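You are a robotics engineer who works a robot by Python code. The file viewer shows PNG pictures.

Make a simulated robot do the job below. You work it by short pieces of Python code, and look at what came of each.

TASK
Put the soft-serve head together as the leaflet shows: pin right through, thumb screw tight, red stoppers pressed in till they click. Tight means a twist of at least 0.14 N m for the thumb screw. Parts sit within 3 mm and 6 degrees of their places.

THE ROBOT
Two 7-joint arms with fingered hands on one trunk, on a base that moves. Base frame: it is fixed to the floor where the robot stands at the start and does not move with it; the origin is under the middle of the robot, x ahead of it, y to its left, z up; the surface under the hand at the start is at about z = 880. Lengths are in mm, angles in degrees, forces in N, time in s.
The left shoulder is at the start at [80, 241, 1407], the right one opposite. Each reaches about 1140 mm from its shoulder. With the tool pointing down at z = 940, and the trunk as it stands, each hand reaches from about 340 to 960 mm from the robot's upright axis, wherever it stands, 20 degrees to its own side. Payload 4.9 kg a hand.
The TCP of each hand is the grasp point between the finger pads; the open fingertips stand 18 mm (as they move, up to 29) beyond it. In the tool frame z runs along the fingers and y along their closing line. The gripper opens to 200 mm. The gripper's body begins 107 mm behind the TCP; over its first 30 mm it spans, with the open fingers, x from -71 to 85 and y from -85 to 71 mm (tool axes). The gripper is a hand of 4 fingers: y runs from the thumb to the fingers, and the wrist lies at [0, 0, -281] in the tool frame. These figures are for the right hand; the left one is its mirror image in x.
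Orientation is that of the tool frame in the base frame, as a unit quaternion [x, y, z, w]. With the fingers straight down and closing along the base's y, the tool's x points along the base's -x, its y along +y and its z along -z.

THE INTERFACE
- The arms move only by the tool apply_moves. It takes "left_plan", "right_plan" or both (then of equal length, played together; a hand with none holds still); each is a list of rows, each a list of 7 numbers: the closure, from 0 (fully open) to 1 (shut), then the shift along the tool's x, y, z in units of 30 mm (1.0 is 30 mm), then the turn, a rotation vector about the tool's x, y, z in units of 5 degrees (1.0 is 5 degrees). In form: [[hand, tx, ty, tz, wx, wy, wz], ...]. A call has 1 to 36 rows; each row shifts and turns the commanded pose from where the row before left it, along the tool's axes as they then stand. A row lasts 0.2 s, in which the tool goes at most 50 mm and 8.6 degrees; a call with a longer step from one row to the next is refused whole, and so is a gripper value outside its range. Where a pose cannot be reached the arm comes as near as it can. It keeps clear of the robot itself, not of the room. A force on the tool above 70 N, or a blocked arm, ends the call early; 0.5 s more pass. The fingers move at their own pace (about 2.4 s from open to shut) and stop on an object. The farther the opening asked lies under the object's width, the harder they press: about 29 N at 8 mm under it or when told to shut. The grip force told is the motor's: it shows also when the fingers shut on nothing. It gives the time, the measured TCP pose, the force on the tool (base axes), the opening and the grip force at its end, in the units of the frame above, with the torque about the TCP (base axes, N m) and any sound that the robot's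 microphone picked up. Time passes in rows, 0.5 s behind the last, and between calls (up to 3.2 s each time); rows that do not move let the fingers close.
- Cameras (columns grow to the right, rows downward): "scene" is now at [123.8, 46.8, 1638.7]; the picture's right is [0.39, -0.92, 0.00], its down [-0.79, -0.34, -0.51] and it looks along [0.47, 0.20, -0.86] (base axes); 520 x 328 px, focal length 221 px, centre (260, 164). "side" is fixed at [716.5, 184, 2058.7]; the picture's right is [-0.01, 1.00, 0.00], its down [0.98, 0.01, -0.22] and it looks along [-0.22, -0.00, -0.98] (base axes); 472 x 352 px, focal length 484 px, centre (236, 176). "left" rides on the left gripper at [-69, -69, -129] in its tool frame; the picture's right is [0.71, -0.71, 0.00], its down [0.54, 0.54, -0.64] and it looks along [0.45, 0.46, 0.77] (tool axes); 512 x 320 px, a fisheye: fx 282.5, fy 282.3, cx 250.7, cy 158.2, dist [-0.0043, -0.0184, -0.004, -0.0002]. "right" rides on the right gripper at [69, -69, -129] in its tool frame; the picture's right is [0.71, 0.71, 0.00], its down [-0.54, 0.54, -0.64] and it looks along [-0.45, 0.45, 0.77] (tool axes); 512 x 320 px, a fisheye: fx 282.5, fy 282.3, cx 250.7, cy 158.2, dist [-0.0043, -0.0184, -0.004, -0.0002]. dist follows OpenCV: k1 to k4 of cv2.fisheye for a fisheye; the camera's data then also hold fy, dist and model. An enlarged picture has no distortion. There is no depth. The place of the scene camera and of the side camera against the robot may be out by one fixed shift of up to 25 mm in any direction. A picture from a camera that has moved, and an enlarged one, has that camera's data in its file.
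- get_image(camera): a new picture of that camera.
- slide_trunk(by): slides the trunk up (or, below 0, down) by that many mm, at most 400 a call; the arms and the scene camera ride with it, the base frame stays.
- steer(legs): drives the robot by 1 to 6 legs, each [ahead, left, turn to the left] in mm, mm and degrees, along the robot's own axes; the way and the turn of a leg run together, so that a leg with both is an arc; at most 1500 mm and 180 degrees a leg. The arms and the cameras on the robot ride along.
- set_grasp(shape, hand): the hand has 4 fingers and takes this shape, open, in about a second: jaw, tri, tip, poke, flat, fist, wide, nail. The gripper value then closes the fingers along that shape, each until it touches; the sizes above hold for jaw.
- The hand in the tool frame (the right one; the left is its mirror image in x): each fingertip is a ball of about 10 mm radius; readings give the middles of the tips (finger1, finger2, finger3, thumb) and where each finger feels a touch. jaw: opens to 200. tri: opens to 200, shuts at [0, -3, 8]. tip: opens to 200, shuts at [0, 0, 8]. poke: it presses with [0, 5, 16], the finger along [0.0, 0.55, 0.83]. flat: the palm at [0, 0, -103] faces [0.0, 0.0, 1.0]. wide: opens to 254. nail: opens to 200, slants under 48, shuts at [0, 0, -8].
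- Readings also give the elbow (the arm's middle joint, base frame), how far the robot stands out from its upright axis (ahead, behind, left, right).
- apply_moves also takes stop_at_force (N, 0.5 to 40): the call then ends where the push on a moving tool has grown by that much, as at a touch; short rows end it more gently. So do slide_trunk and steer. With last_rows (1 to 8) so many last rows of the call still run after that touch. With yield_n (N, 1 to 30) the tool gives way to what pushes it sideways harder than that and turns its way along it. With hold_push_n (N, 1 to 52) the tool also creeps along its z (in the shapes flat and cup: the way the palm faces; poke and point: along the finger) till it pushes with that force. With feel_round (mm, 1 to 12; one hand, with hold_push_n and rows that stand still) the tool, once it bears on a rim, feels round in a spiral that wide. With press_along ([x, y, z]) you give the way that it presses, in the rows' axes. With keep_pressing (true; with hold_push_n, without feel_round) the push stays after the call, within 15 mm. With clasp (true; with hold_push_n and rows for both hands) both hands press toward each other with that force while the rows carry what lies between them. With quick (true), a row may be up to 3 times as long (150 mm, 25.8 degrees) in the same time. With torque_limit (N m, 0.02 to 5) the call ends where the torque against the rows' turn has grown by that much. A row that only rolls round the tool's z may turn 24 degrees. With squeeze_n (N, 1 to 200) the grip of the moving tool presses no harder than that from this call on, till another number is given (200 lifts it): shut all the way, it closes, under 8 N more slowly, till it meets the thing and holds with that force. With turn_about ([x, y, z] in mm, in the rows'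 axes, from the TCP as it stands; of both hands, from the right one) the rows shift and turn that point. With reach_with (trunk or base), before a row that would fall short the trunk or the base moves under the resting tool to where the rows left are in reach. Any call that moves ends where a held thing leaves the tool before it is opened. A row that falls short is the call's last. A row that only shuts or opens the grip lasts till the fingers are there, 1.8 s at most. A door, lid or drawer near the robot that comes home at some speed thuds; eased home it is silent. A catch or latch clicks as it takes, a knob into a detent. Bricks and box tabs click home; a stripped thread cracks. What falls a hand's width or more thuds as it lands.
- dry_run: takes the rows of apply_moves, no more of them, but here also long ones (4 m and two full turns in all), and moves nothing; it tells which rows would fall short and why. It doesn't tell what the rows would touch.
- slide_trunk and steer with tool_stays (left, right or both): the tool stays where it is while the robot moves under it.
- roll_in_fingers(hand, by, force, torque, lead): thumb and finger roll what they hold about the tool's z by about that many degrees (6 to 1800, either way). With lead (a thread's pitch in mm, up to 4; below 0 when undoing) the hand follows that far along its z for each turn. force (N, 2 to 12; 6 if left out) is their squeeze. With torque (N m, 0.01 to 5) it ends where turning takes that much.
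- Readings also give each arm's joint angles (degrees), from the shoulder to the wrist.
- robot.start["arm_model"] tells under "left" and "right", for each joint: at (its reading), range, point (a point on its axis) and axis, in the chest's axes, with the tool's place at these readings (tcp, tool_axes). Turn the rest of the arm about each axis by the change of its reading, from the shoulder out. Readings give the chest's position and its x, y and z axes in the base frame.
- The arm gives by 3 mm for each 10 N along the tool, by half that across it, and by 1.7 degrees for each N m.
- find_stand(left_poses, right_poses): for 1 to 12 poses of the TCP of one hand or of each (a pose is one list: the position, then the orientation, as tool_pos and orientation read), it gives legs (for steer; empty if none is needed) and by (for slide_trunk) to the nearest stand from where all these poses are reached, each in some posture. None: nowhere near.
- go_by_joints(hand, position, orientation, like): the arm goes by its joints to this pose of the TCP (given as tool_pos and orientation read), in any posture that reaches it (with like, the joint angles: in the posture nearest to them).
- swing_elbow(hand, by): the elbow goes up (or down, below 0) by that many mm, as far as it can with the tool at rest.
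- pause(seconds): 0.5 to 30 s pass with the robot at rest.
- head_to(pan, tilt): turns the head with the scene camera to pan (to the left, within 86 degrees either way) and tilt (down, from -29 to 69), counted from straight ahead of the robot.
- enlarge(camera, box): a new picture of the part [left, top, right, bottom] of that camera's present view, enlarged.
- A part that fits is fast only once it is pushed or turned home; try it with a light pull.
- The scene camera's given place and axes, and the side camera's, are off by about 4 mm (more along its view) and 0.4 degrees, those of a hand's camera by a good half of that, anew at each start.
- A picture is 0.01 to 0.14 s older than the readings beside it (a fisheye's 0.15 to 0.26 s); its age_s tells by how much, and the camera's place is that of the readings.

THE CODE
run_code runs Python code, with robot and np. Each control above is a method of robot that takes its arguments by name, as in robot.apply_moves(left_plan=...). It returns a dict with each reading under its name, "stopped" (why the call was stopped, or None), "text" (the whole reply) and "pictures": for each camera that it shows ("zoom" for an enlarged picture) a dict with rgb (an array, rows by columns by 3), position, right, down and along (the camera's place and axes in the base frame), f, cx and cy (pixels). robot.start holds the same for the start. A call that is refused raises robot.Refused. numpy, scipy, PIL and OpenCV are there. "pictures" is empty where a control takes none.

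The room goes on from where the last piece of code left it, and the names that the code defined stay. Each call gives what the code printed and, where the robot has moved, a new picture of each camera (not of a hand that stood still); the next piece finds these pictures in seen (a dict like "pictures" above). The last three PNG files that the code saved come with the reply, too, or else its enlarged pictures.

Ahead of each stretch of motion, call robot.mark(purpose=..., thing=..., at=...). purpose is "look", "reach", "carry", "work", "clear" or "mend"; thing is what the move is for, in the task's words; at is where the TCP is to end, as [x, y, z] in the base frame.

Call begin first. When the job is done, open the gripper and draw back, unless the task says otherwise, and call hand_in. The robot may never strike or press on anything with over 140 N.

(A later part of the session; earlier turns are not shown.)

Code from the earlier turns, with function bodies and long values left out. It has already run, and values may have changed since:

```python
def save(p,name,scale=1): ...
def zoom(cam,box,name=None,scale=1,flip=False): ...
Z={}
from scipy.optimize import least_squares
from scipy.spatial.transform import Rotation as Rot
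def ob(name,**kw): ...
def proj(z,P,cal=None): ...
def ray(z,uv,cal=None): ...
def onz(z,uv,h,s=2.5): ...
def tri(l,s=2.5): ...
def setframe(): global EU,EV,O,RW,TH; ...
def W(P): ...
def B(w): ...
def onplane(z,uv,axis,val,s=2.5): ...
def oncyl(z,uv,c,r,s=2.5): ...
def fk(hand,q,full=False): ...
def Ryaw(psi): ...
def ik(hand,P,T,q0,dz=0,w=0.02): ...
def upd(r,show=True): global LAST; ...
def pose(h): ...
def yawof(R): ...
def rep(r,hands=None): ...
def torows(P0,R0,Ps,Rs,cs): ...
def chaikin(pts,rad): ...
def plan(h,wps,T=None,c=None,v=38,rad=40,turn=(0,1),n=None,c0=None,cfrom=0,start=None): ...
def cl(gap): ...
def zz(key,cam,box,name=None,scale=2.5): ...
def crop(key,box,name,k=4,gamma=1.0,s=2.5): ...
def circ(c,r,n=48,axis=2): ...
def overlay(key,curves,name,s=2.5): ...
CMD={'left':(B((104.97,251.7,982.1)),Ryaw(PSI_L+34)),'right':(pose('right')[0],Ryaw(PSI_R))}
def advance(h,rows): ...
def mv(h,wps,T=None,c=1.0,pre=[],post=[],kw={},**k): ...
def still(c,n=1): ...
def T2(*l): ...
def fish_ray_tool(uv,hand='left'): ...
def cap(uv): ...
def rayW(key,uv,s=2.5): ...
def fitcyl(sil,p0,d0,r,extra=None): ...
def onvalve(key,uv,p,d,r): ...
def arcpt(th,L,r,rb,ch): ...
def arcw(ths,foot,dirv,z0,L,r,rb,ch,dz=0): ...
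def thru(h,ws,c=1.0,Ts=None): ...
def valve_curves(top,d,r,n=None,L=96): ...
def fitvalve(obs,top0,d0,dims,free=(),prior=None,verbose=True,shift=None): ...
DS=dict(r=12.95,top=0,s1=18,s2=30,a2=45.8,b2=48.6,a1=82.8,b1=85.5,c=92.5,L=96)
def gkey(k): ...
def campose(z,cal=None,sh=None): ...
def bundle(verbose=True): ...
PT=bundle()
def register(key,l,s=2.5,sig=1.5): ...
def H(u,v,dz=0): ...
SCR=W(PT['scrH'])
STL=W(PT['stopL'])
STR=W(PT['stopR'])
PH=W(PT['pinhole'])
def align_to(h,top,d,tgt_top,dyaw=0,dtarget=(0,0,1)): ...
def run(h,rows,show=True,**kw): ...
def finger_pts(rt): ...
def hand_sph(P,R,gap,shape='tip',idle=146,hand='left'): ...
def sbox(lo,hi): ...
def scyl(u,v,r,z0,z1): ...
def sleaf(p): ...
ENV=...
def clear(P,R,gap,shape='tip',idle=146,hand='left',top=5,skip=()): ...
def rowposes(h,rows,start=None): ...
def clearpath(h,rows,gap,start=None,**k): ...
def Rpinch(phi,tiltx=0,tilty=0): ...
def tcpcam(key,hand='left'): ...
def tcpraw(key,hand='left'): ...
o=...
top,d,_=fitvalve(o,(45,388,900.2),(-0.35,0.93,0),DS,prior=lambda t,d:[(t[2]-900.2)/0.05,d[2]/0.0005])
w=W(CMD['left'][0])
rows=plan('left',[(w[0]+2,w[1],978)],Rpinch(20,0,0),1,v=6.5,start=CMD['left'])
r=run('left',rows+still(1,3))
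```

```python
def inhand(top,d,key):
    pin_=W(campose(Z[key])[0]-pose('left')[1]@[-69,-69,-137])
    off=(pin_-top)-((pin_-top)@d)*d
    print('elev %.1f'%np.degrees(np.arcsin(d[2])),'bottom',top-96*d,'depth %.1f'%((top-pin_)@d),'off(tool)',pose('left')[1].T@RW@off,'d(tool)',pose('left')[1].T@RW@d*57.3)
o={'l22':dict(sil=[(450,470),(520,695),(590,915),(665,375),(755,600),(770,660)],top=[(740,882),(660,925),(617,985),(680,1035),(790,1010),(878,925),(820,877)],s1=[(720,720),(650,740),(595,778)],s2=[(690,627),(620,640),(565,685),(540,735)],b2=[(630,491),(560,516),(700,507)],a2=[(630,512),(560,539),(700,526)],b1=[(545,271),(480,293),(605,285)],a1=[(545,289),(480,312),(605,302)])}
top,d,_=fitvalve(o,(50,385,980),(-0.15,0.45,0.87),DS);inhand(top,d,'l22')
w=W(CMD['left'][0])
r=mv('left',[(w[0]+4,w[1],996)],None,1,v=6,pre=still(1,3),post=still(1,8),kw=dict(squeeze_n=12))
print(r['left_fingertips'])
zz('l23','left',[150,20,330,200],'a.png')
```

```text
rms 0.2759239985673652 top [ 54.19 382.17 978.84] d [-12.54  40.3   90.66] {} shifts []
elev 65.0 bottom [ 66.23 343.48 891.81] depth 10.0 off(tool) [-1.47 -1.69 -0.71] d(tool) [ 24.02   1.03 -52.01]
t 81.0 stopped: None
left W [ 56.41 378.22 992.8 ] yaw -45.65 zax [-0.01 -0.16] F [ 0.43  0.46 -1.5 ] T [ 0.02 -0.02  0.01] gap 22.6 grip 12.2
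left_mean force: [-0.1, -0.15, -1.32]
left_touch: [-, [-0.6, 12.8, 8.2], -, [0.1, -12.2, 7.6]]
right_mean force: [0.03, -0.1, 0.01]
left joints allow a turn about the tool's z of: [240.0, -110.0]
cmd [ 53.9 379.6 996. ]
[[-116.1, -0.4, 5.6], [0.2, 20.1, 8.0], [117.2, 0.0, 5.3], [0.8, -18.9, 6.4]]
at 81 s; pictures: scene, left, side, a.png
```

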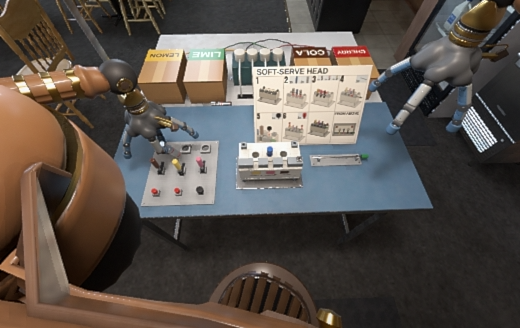

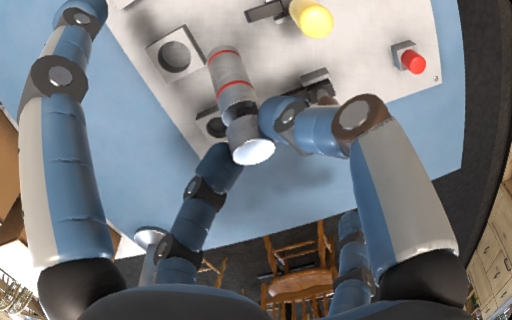

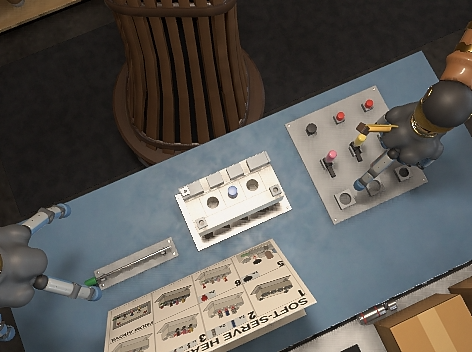

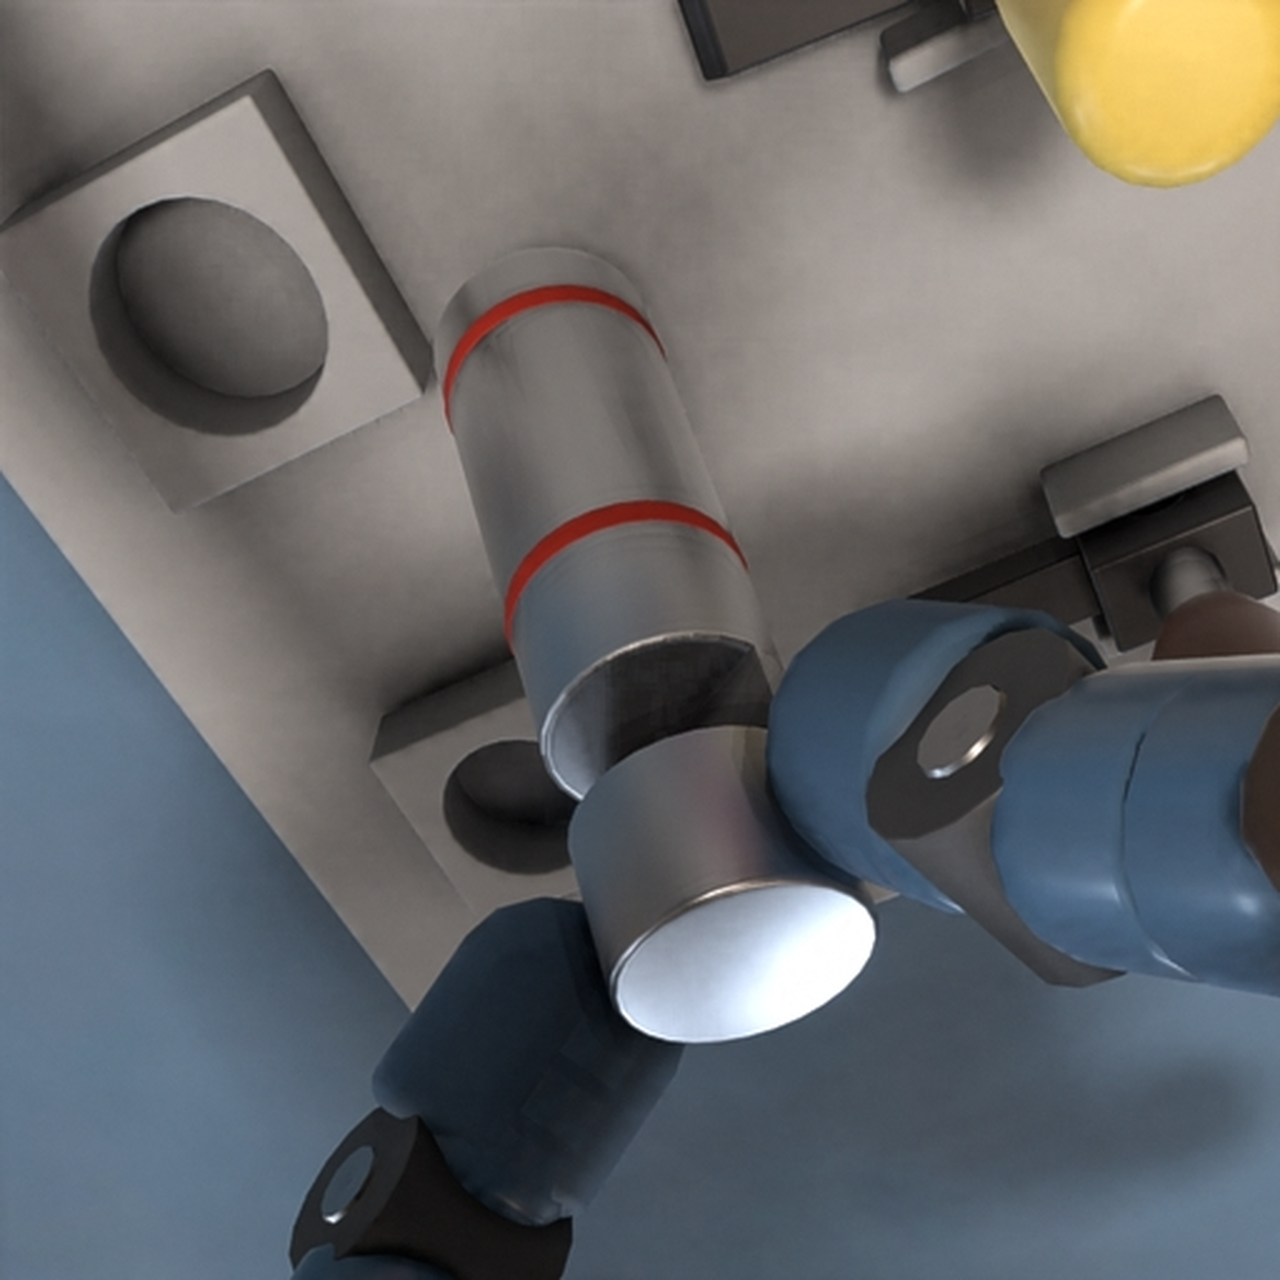

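```python
o={'l23':dict(sil=[(465,485),(526,705),(588,920),(678,388),(760,610),(773,665)],top=[(735,886),(655,930),(611,992),(680,1042),(790,1016),(875,930),(815,881)],s1=[(725,727),(650,746),(595,786)],s2=[(695,632),(625,646),(570,688),(541,742)],b2=[(640,500),(570,524),(710,516)],a2=[(640,521),(570,546),(710,535)],b1=[(560,285),(495,306),(620,299)],a1=[(560,302),(495,325),(620,316)])}
top,d,_=fitvalve(o,(54,385,1000),(-0.15,0.45,0.87),DS);inhand(top,d,'l23')
s,ed=onvalve('l23',(753,646),top,d,12.95);print(s,ed)
def notch_from_edge(ed,d,sign,half=94.5):
    return Rot.from_rotvec(np.radians(sign*half)*d).apply(ed/np.linalg.norm(ed))
nn=notch_from_edge(ed,d,+1);print('notch dir',nn)
def grasp_model(top,d,nn,key,depth_fix=True):
    R=pose('left')[1];tc=W(campose(Z[key])[0]-R@[-69,-69,-129])
    V=np.c_[nn,np.cross(d,nn),d]
    return R.T@RW@(top-tc),R.T@RW@V
def place(gm,tgt_top,az=180):
    Vt=Rot.from_euler('z',az,degrees=True).as_matrix();R=RW@Vt@gm[1].T
    return B(tgt_top)-R@gm[0],R
gm=grasp_model(top,d,nn,'l23');print(gm)
dt=gm[1][:,2];gm=(np.array([0,0,8.])+dt*10,gm[1])
for zt_ in [1104,1060,1052,1048,1044,1037]:
    P,R=place(gm,(0,-48,zt_));print(zt_,W(P),yawof(R),clear(P,R,24,idle=116,top=2),clear(P,R,32,idle=146,top=2))
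```

```text
rms 0.28955529544155595 top [ 56.59 383.37 997.49] d [-11.13  37.51  92.03] {} shifts []
elev 67.0 bottom [ 67.27 347.36 909.15] depth 10.8 off(tool) [-1.73 -2.03 -0.78] d(tool) [ 22.24   1.25 -52.79]
-30.084613097938465 [-11.92  -5.02   0.6 ]
notch dir [ 0.45 -0.81  0.38]
(array([ 5.94,  2.26, -1.21]), array([[-0.91,  0.12,  0.39],
       [ 0.14,  0.99,  0.02],
       [-0.38,  0.08, -0.92]]))
1104 [  -3.05  -47.4  1101.37] -163.50417329839811 [(47.5, 'lugs', 3), (47.7, 'blue', 1)] [(46.7, 'blue', 1), (55.1, 'boss', 0)]
1060 [  -3.05  -47.4  1057.37] -163.50417329839811 [(9.3, 'blue', 1), (23.7, 'boss', 0)] [(6.3, 'blue', 1), (22.2, 'boss', 0)]
1052 [  -3.05  -47.4  1049.37] -163.50417329839811 [(4.4, 'blue', 1), (19.0, 'boss', 0)] [(1.4, 'blue', 1), (17.7, 'boss', 0)]
1048 [  -3.05  -47.4  1045.37] -163.50417329839811 [(1.9, 'blue', 1), (16.6, 'boss', 0)] [(-1.0, 'blue', 1), (15.6, 'boss', 0)]
1044 [  -3.05  -47.4  1041.37] -163.50417329839811 [(-0.3, 'blue', 1), (14.3, 'boss', 0)] [(-3.4, 'blue', 1), (13.4, 'boss', 0)]
1037 [  -3.05  -47.4  1034.37] -163.50417329839811 [(-4.3, 'blue', 1), (10.4, 'boss', 0)] [(-7.5, 'blue', 1), (9.7, 'boss', 0)]
at 81 s; pictures: none, as the robot has not moved
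```

```python
P,R=place(gm,(0,-48,1106));w=W(CMD['left'][0]);wt=W(P)
rows=plan('left',[(w[0]+15,w[1],1100),(30,200,1155),(wt[0],wt[1],1155),wt],R,1,v=22,rad=[40,60,40],turn=(0.15,0.85),start=CMD['left'])
print(len(rows),clearpath('left',rows,24,idle=116));print(robot.dry_run(left_plan=rows)['text'])
def footpath(rows,gm,L=96):
    return np.array([W(p+R_@(gm[0]-L*gm[1][:,2])) for p,R_ in rowposes('left',rows)])
print(footpath(rows,gm).round(0)[::2])
```

```text
34 [(29.7, 'brown', 1, 0), (34.8, 'yellow', 1, 0), (48.4, 'lugs', 3, 33), (49.6, 'blue', 1, 33), (57.8, 'boss', 0, 33), (58.9, 'head', 3, 33)]
every row is in reach
left fingertips at the last pose, as now bent (base frame): [[436.0, 112.0, 1052.0], [545.0, 124.0, 1096.0], [642.0, 174.0, 1143.0], [534.0, 161.0, 1096.0]]
[[  64.  348.  912.]
 [  66.  348.  926.]
 [  69.  348.  949.]
 [  74.  347.  981.]
 [  71.  329. 1015.]
 [  60.  292. 1029.]
 [  48.  255. 1041.]
 [  37.  218. 1052.]
 [  28.  180. 1059.]
 [  21.  142. 1062.]
 [  16.  103. 1062.]
 [  12.   64. 1062.]
 [   8.   25. 1062.]
 [   5.  -14. 1061.]
 [   1.  -41. 1048.]
 [   0.  -48. 1027.]
 [  -0.  -48. 1013.]]
at 81 s; pictures: scene, side
```

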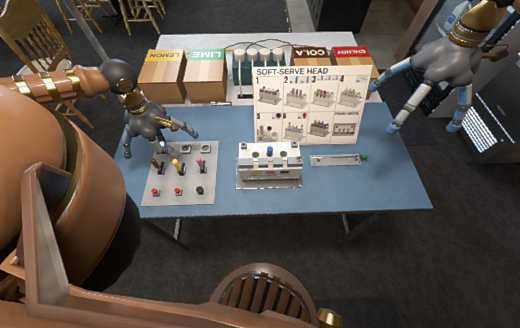

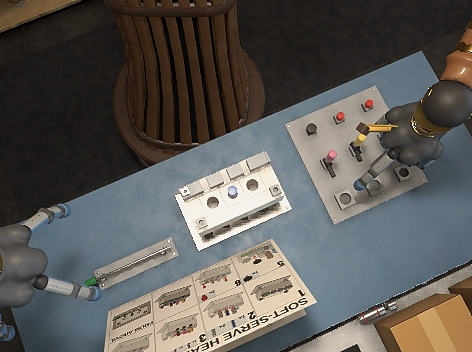

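```python
robot.mark(purpose='carry',thing='silver valve',at=place(gm,(0,-48,1054))[0].tolist())
r=run('left',rows+still(1,2))
print(r['left_fingertips'],r['left_joint angles'])
zz('l24','left',[170,20,330,190],'a.png')
zz('r24','right',[225,195,295,290],'b.png')
zz('sc24','scene',[245,120,305,175],'c.png')
```

```text
t 88.3 stopped: None
left W [  -4.09  -46.32 1102.1 ] yaw -163.81 zax [21.85 -4.91] F [ 0.   0.  -1.2] T [-0.   -0.03 -0.01] gap 21.7 grip 12.6
left_mean force: [0.37, -0.22, -1.72]
left_touch: [-, [0.1, 12.7, 7.6], -, [-0.7, -11.7, 8.1]]
right_mean force: [-0.25, -0.21, 0.3]
left joints allow a turn about the tool's z of: [210.0, -160.0]
cmd [  -3.05  -47.4  1103.37]
[[-116.1, -0.4, 5.6], [0.2, 20.1, 8.0], [114.5, 0.0, 6.4], [1.2, -19.1, 8.2]] [41.7, 102.8, -103.8, 141.8, 65.1, -81.3, 30.5]
at 88 s; pictures: scene, left, side, a.png, b.png, c.png
```

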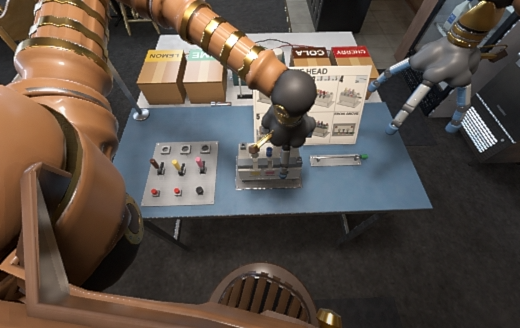

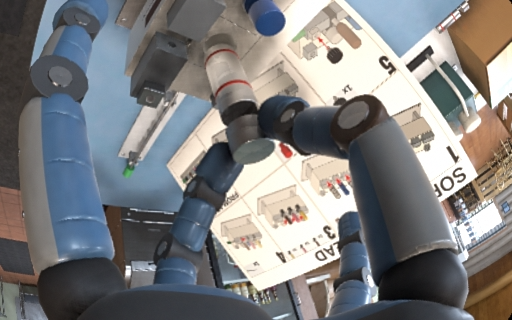

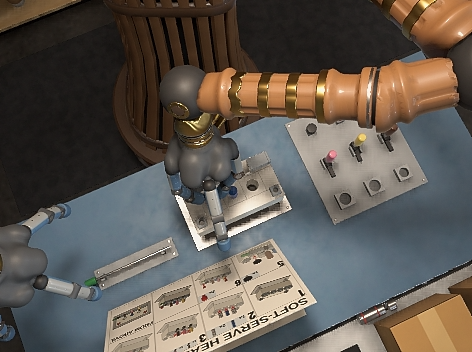

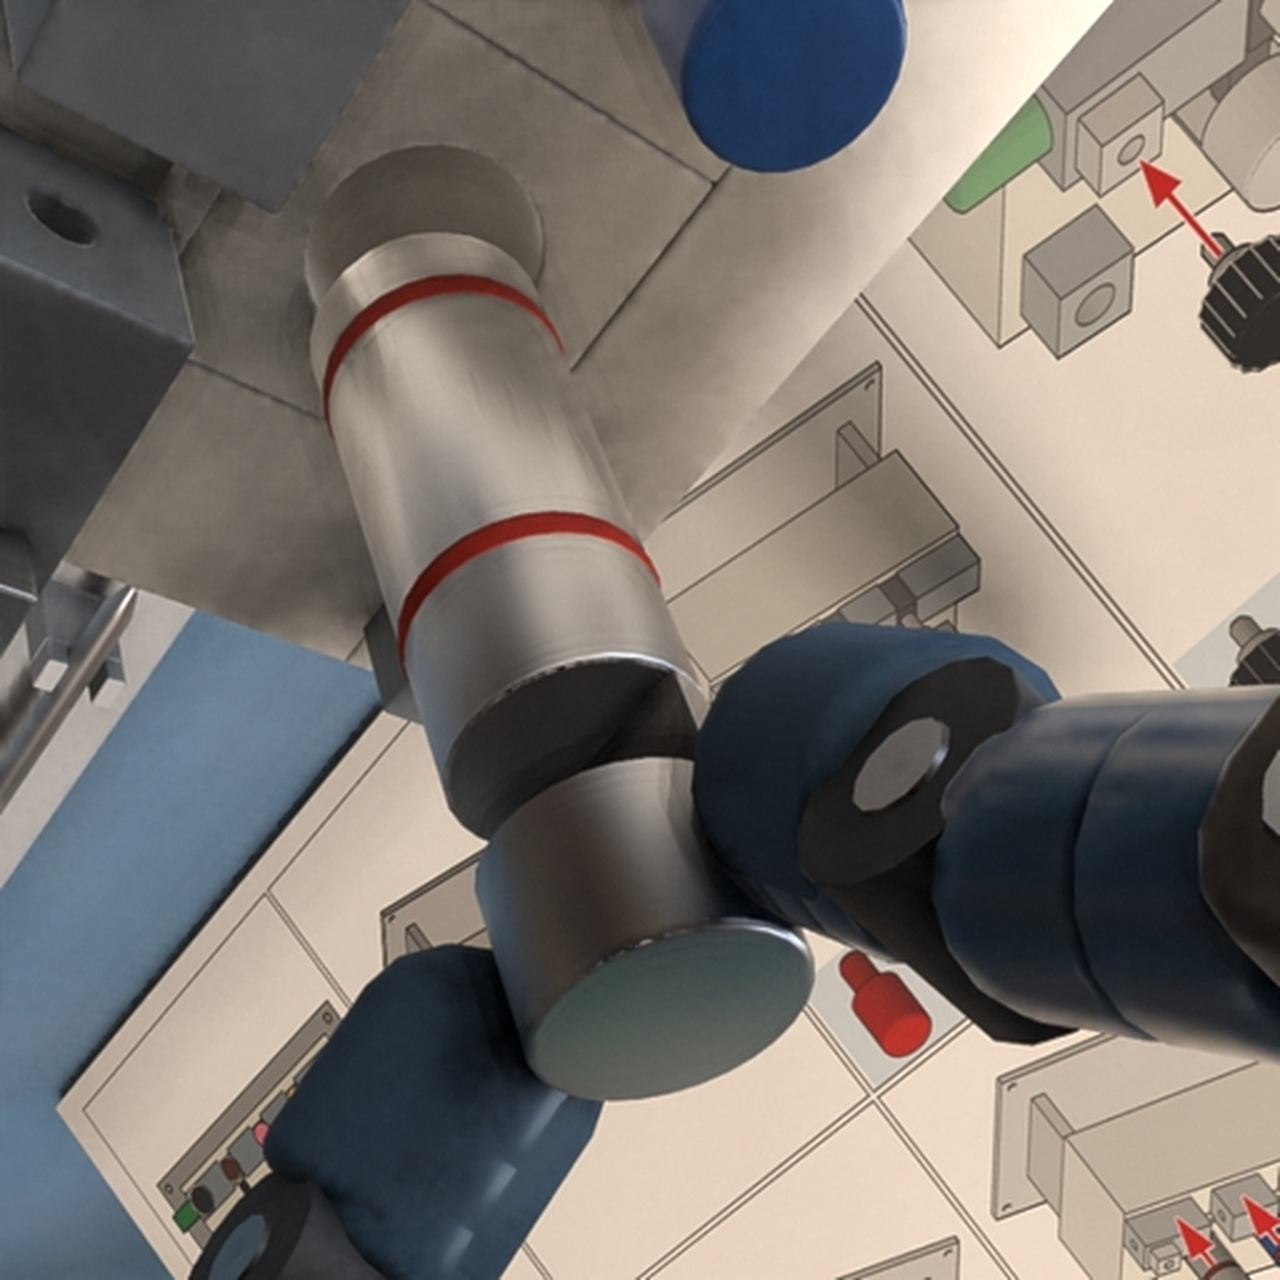

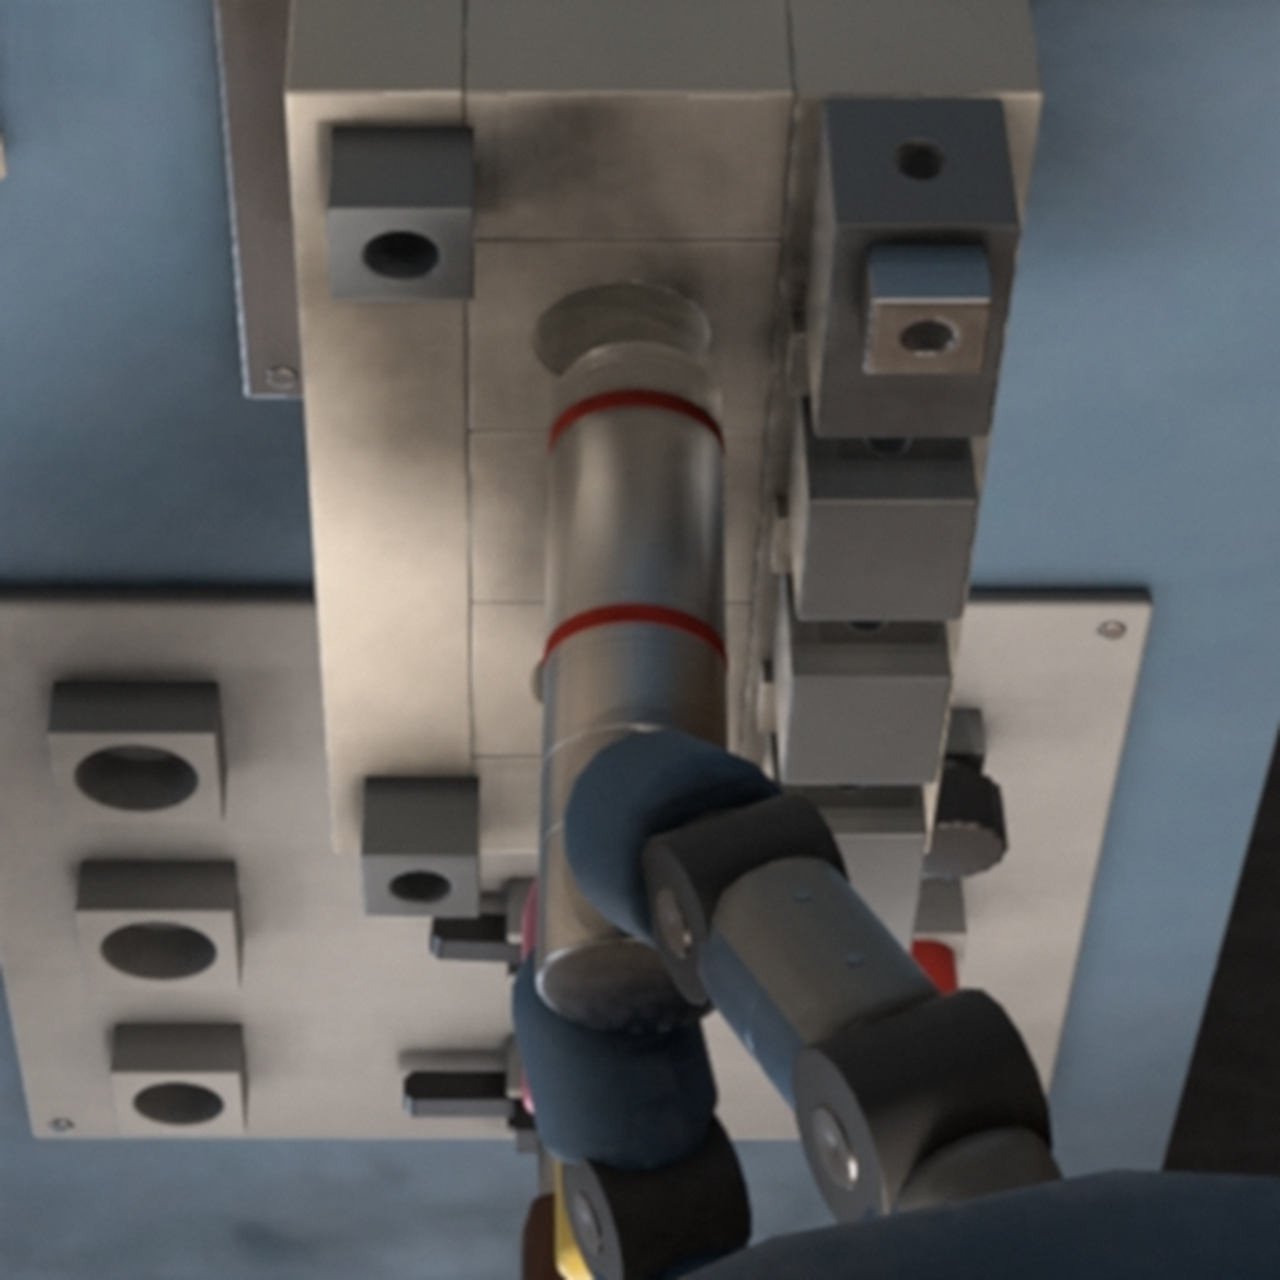

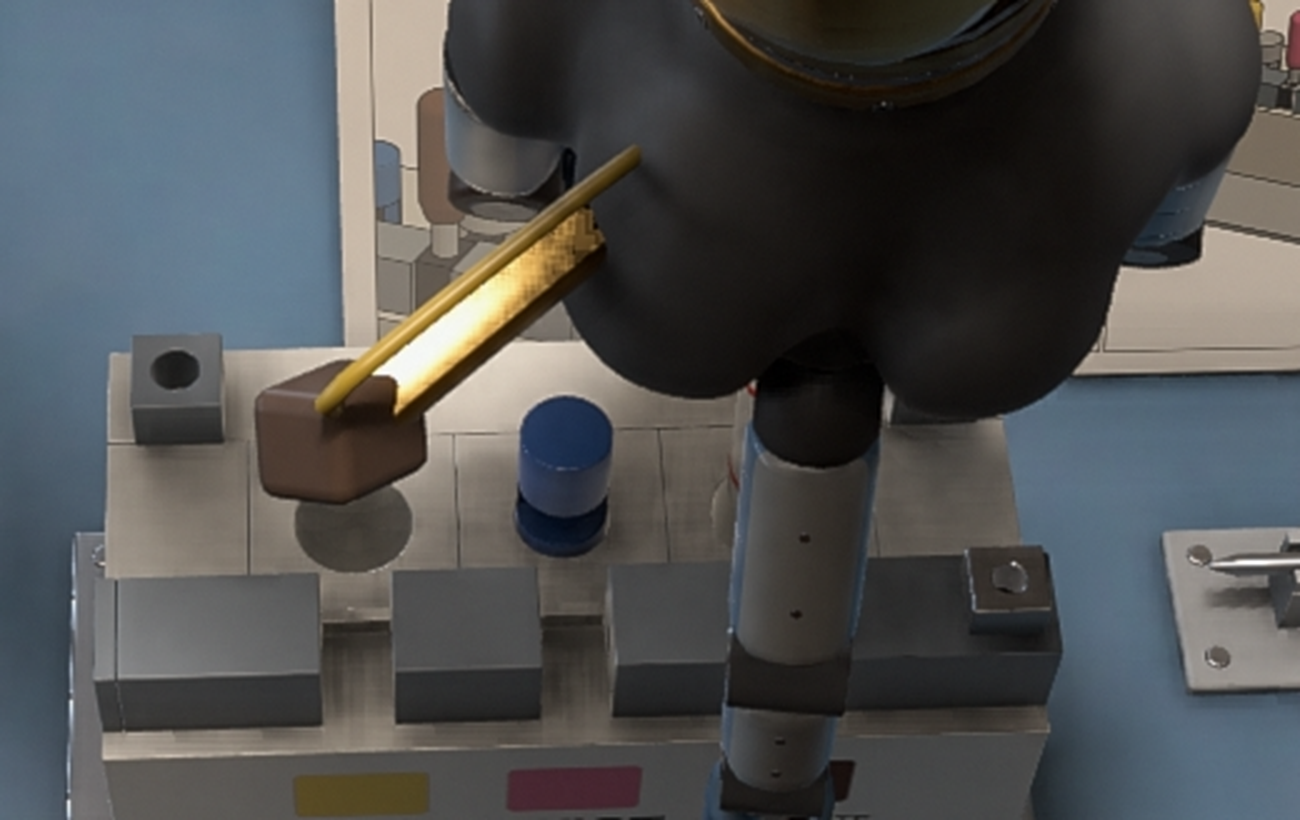

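```python
for n in ['lug4BL','lug3BR','lug3BL','lug2BR','lug1BR','lug4FL','lug3FR']: print(n,W(PT[n]))
ZL=1025.3
register('l24',[(H(23.9,-24),(715,184)),((-40.8,-56,1013.9),(62,215)),((-28.2,-56,ZL),(192,345)),((-28.2,-40,ZL),(277,211))])
register('r24',[(H(0,-48),(622,335)),(H(23.9,-24),(469,430)),(H(23.9,24),(471,603)),(SCR,(929,336)),(STR,(401,255)),(STL,(419,886)),(PH,(920,160))])
o={'l24':dict(sil=[(350,485),(430,750),(505,1000),(580,395),(672,625),(700,685)],top=[(660,935),(580,975),(530,1045),(610,1099),(720,1072),(813,975),(750,920)],s1=[(650,758),(570,778),(510,818)],s2=[(610,655),(540,670),(480,710),(447,780)],b2=[(550,511),(470,537),(620,527)],a2=[(550,533),(470,561),(620,548)],b1=[(450,275),(380,299),(515,291)],a1=[(450,293),(380,320),(515,310)]),
'r24':dict(sil=[(549,490),(546,580),(541,720),(537,900),(724,490),(725,600),(727,700)],top=[(610,940),(560,955),(600,1027)],b1=[(636,390)],a1=[(636,406)],b2=[(634,603)],a2=[(634,622)])}
top,d,_=fitvalve(o,(0,-48,1105),(0,0,1),DS);inhand(top,d,'l24')
s,v=onvalve('l24',(668,670),top,d,12.95);print(s,np.degrees(np.arctan2(v[1],v[0]))+94.5)
overlay('l24',valve_curves(top,d,12.95)+[(circ(H(0,-48),13.75),'red')],'a.png')
overlay('r24',valve_curves(top,d,12.95)+[(circ(H(0,-48),13.75),'red')],'b.png')
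```

```text
lug4BL [ -28.35  -56.04 1025.49]
lug3BR [ -28.37  -39.5  1026.1 ]
lug3BL [ -28.3    -7.92 1025.15]
lug2BR [ -28.68    8.36 1025.6 ]
lug1BR [ -28.46   56.23 1025.41]
lug4FL [ -53.54  -55.61 1024.42]
lug3FR [ -53.59  -39.61 1024.86]
l24 shift [ 1.8  -2.   -2.13] maxres 0.41
r24 shift [-0.62  0.98 -0.47] maxres 0.43
rms 0.2584483752518015 top [   2.66  -50.09 1105.05] d [ 2.97  1.29 99.95] {} shifts [ 1.88 -2.74 -1.12]
elev 88.1 bottom [  -0.19  -51.33 1009.1 ] depth 9.7 off(tool) [-1.53 -1.37 -0.72] d(tool) [ 23.78   0.72 -52.13]
-29.42217209781913 183.52609647593067
at 88 s; pictures: a.png, b.png
```

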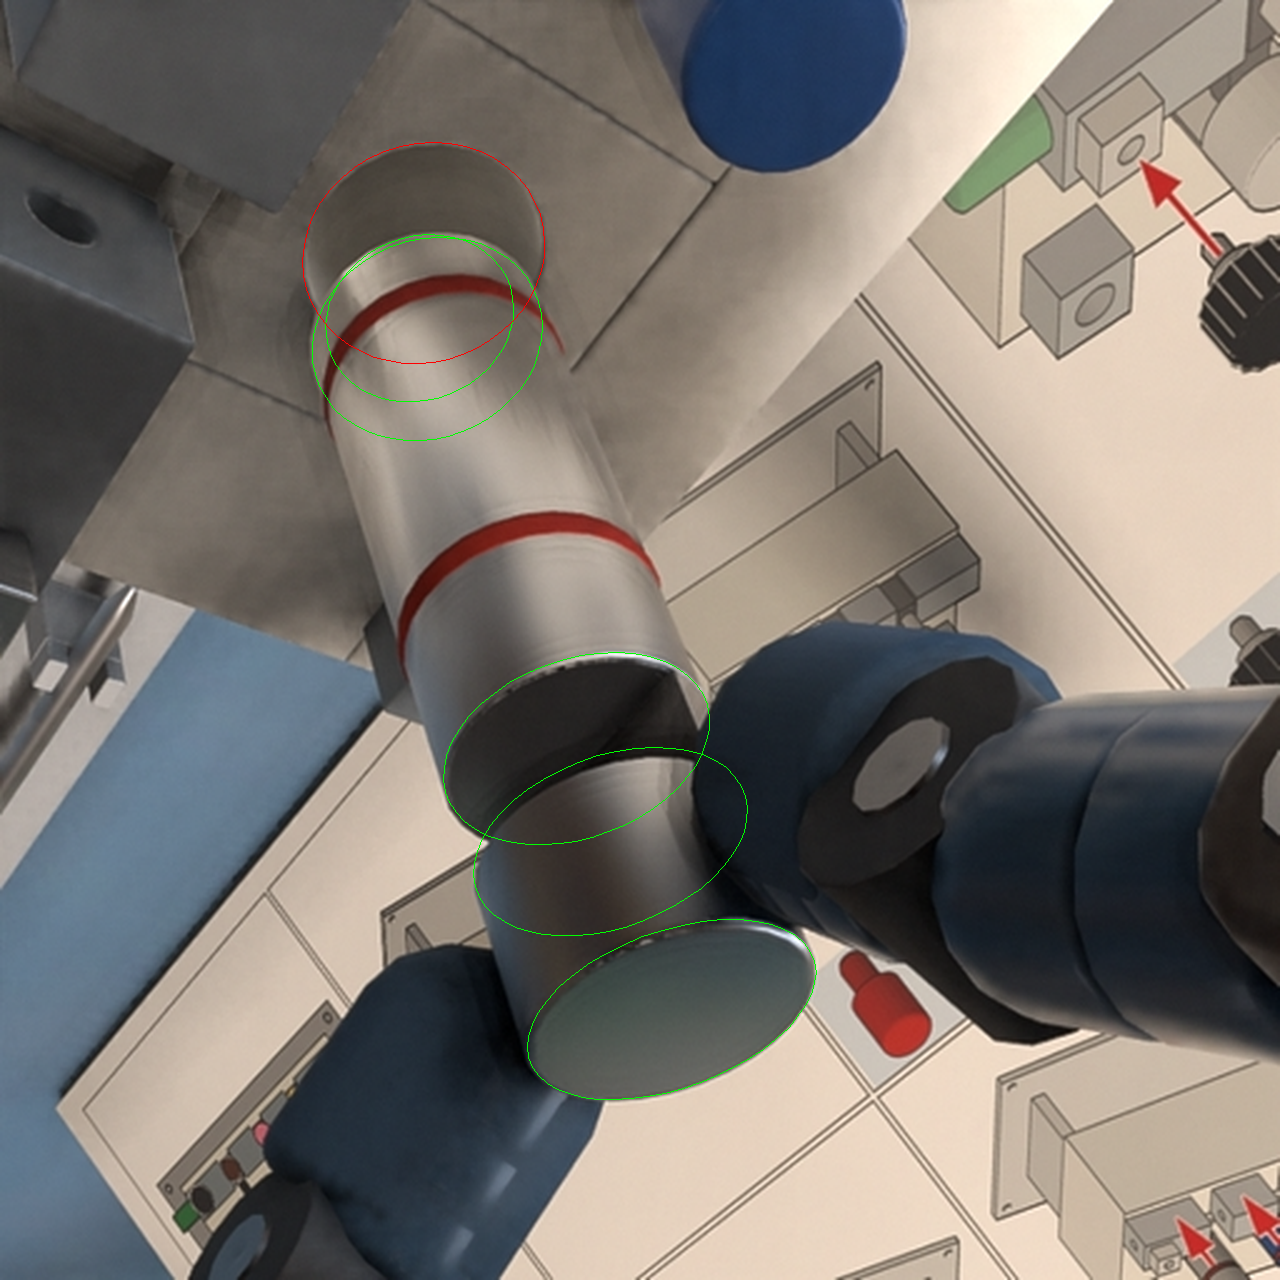

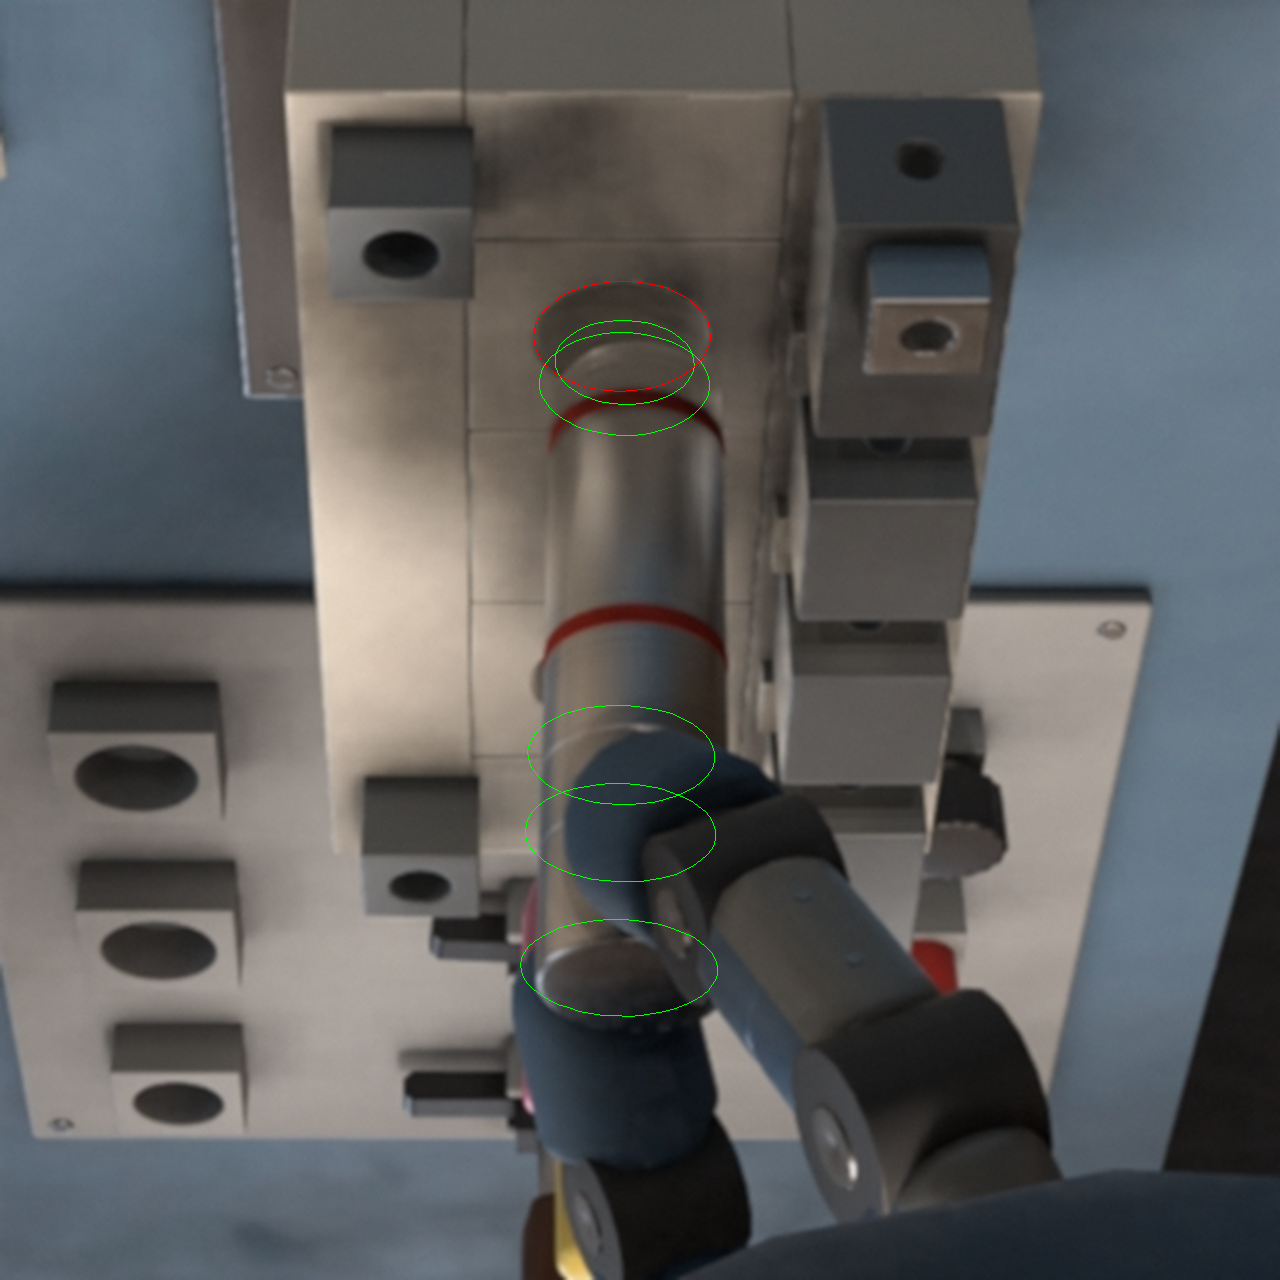

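```python
_fv=fitvalve
def fit2(obs,top0,d0,dims,free=('r',)):
    top0=np.array(top0,float);d0=np.array(d0,float)/np.linalg.norm(d0)
    f1=np.cross(d0,[0.3,0.5,0.8]);f1/=np.linalg.norm(f1);f2=np.cross(d0,f1)
    items=[(k,t,rayW(k,uv)) for k,o in obs.items() for t,l in o.items() for uv in l]
    aa=np.linspace(0,2*np.pi,721)[:,None]
    def get(x):
        d=d0+x[3]*f1+x[4]*f2;d/=np.linalg.norm(d);D=dict(dims);D.update(zip(free,x[5:]));return top0+x[:3],d,D
    def f(x):
        top,d,D=get(x);e1=np.cross(d,[0.3,0.5,0.8]);e1/=np.linalg.norm(e1);e2=np.cross(d,e1);o=[]
        for k,t,(a,b) in items:
            if t=='sil':
                n=np.cross(b,d);n/=np.linalg.norm(n);o.append(abs((a-top)@n)-D['r'])
            else:
                rr=D['r']-(2.3 if t=='L' else 0)
                c=top-d*D[t]+rr*(np.cos(aa)*e1+np.sin(aa)*e2)-a;c=c-np.outer(c@b,b);ds=np.linalg.norm(c,axis=1);i=ds[:-1].argmin()
                tg=c[i+1]-c[i-1 if i else -2];n=np.cross(tg,b);n/=np.linalg.norm(n);o.append(c[i]@n)
        return np.array(o)
    s=least_squares(f,np.r_[np.zeros(5),[dims[k] for k in free]])
    top,d,D=get(s.x);print('rms',np.sqrt(np.mean(s.fun**2)).round(2),'top',top,'bottom',top-D['L']*d,{k:round(D[k],2) for k in free});return top,d,D
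top,d,D_=fit2(o,(1,-47.5,1106),(0.03,0.01,1),DS,free=('r','s1','s2','a2','b2','a1','b1'));inhand(top,d,'l24')
s,v=onvalve('l24',(668,670),top,d,D_['r']);print(s,np.degrees(np.arctan2(v[1],v[0]))+94.5)
```

```text
rms 0.2 top [   0.92  -48.65 1106.61] bottom [  -1.94  -50.14 1010.66] {'r': np.float64(12.78), 's1': np.float64(17.6), 's2': np.float64(29.75), 'a2': np.float64(45.62), 'b2': np.float64(48.6), 'a1': np.float64(81.39), 'b1': np.float64(84.36)}
elev 88.1 bottom [  -1.94  -50.14 1010.66] depth 11.3 off(tool) [ 0.26 -0.26  0.12] d(tool) [ 23.77   0.57 -52.14]
-29.142172918034966 183.06491472016728
at 88 s; pictures: none, as the robot has not moved
```

```python
DS.update({k:D_[k] for k in ['r','s1','s2','a2','b2','a1','b1']})
w1,T1=align_to('left',top,d,(0,-48,1103),-3);print(w1)
rows=plan('left',[w1],T1,1,n=3,start=CMD['left'])
rows+=plan('left',[w1-[0,0,49]],T1,1,v=5,start=(B(w1),T1))
print(clearpath('left',rows,24,idle=116))
r=run('left',rows+still(1,2),stop_at_force=4)
print(r['left_fingertips'])
zz('l25','left',[170,20,330,190],'a.png',2)
zz('r25','right',[225,195,295,290],'b.png',2)
```

```text
[  -3.8   -46.49 1099.67]
[(5.0, 'blue', 1, 15), (18.1, 'boss', 0, 15), (18.4, 'lugs', 0, 15), (27.8, 'stR', 0, 15), (30.6, 'head', 1, 15), (89.3, 'stL', 1, 15)]
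t 92.1 stopped: None
left W [  -2.64  -46.76 1051.4 ] yaw -166.84 zax [23.01 -4.97] F [-0.86  0.28 -1.9 ] T [-0.01  0.04  0.  ] gap 21.7 grip 12.1
left_mean force: [0.18, 0.08, -1.44]
left_touch: [-, [0.0, 12.6, 8.2], -, [-0.3, -11.7, 8.1]]
right_mean force: [-0.26, 0.08, 0.41]
left joints allow a turn about the tool's z of: [220.0, -170.0]
cmd [  -3.8   -46.49 1050.67]
[[-116.1, -0.4, 5.6], [0.2, 20.1, 8.0], [114.5, 0.0, 6.4], [1.2, -19.1, 8.2]]
at 92 s; pictures: scene, left, side, a.png, b.png
```

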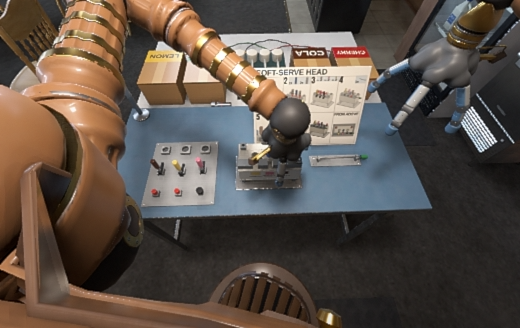

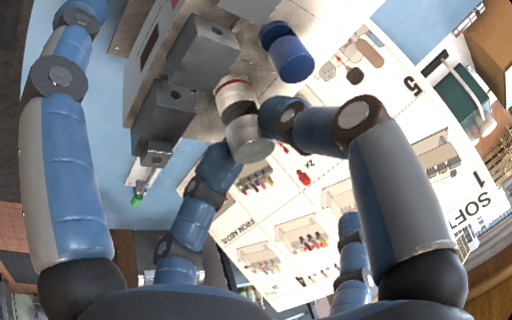

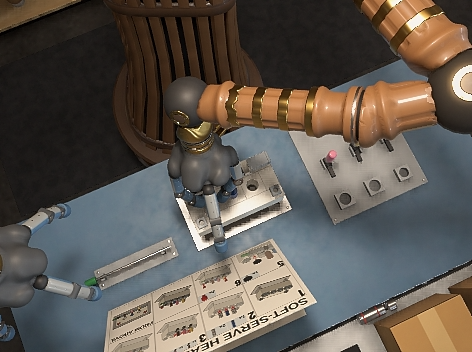

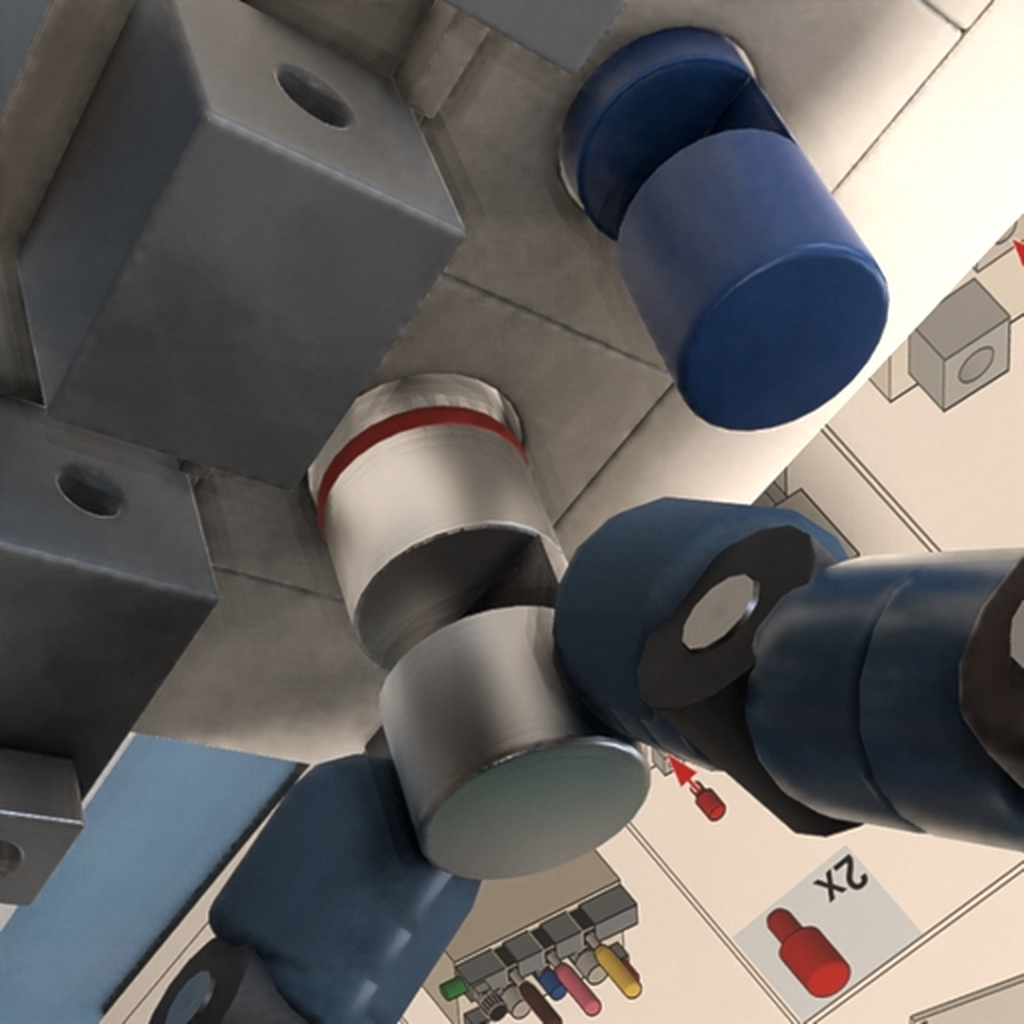

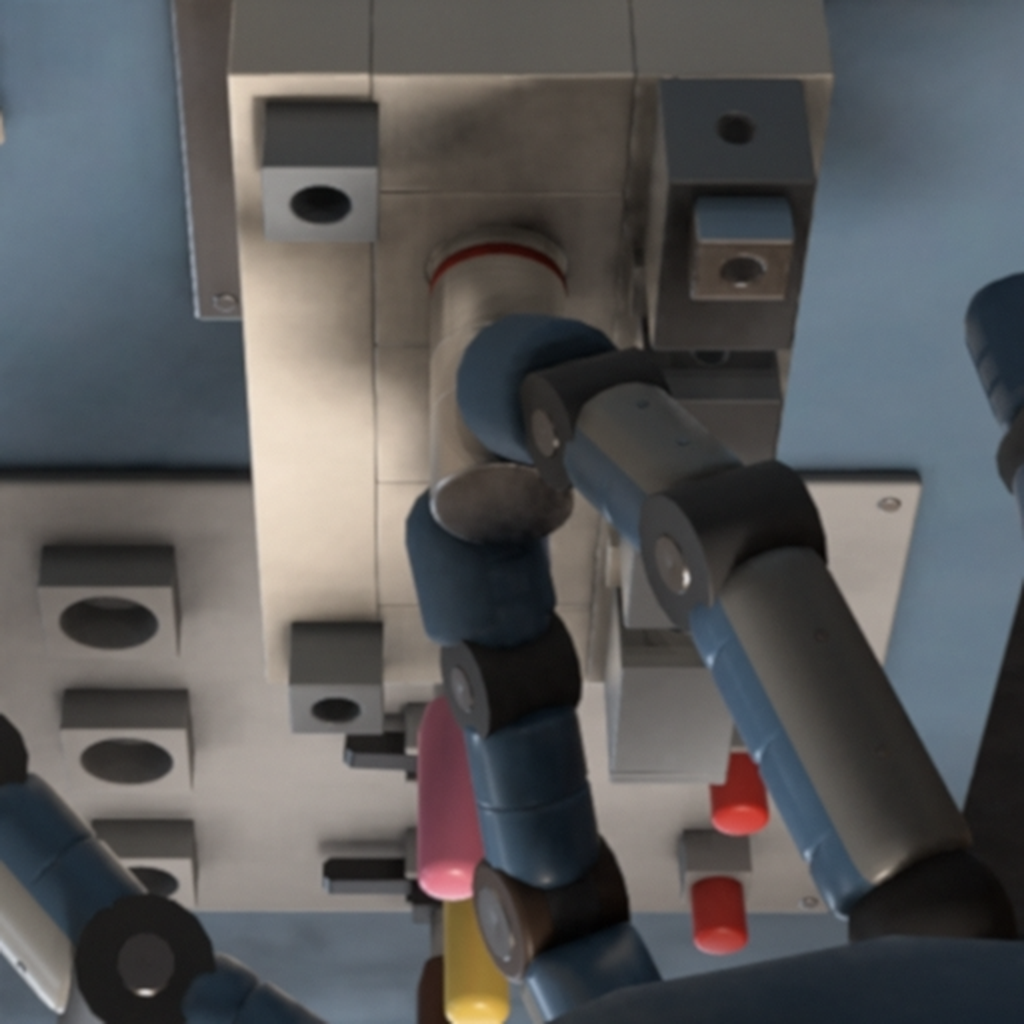

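```python
ENV['vR']=scyl(0,-48,13,1000,1037)
w=W(CMD['left'][0])
robot.mark(purpose='clear',thing='silver valve',at=B((w[0],w[1],1100)).tolist())
r=run('left',still(cl(32),3))
zz('r26','right',[230,195,290,260],'a.png',2)
S2b=W(tri([('sc5b',(898,437)),('sd5',(309,542))]));S2t=W(tri([('sc5b',(464,445)),('sd5',(695,362))]));print(S2b,S2t)
print('box',W(tri([('sc5b',(779,421)),('sd5',(467,577))])),W(tri([('sc5w',(941,417)),('sd5',(645,627))])))
rows=plan('left',[(w[0],w[1],1110),(130,200,1120),(372,168,1110),(372,168,1030)],Rpinch(0),cl(42),v=34,rad=[40,100,60],turn=(0.06,0.7),start=CMD['left'],c0=cl(32),cfrom=0.08)
print(len(rows),clearpath('left',rows,36));print(robot.dry_run(left_plan=rows)['text'])
print(clear(B((373,167,901.5)),Rpinch(0),40,top=6),clear(B((373,167,901.5)),Rpinch(0),18,idle=116,top=6))
```

```text
t 93.9 stopped: None
left W [  -2.59  -46.89 1050.9 ] yaw -166.84 zax [23.11 -5.  ] F [ 0.98 -0.01 -0.1 ] T [ 0.02 -0.01 -0.01] gap 31.4 grip 0.1
left_mean force: [0.02, -0.1, -0.52]
right_mean force: [0.02, 0.07, -0.11]
left joints allow a turn about the tool's z of: [220.0, -170.0]
cmd [  -3.8   -46.49 1050.67]
[374.03 155.39 879.19] [374.77 250.29 878.98]
box [397.43 185.8  862.64] [397.2  186.88 989.51]
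26 [(-12.3, 'leaf', 3, 17), (4.3, 'blue', 1, 0), (7.6, 'vR', 0, 0), (19.0, 'boss', 0, 0), (21.2, 'lugs', 0, 0), (24.8, 'lime', 0, 25)]
every row is in reach
left fingertips at the last pose, as now bent (base frame): [[847.0, 366.0, 1036.0], [813.0, 504.0, 1021.0], [729.0, 626.0, 1041.0], [766.0, 482.0, 1021.0]]
[(-0.5, 'table', 1), (5.0, 'lime', 0), (15.5, 'counter', 0), (19.0, 'leaf', 5), (52.7, 'lemon', 2), (160.8, 'plate', 1)] [(-0.5, 'table', 1), (5.0, 'lime', 0), (15.5, 'counter', 0), (19.0, 'leaf', 5), (81.2, 'lemon', 2), (167.7, 'plate', 1)]
at 94 s; pictures: scene, left, side, a.png
```

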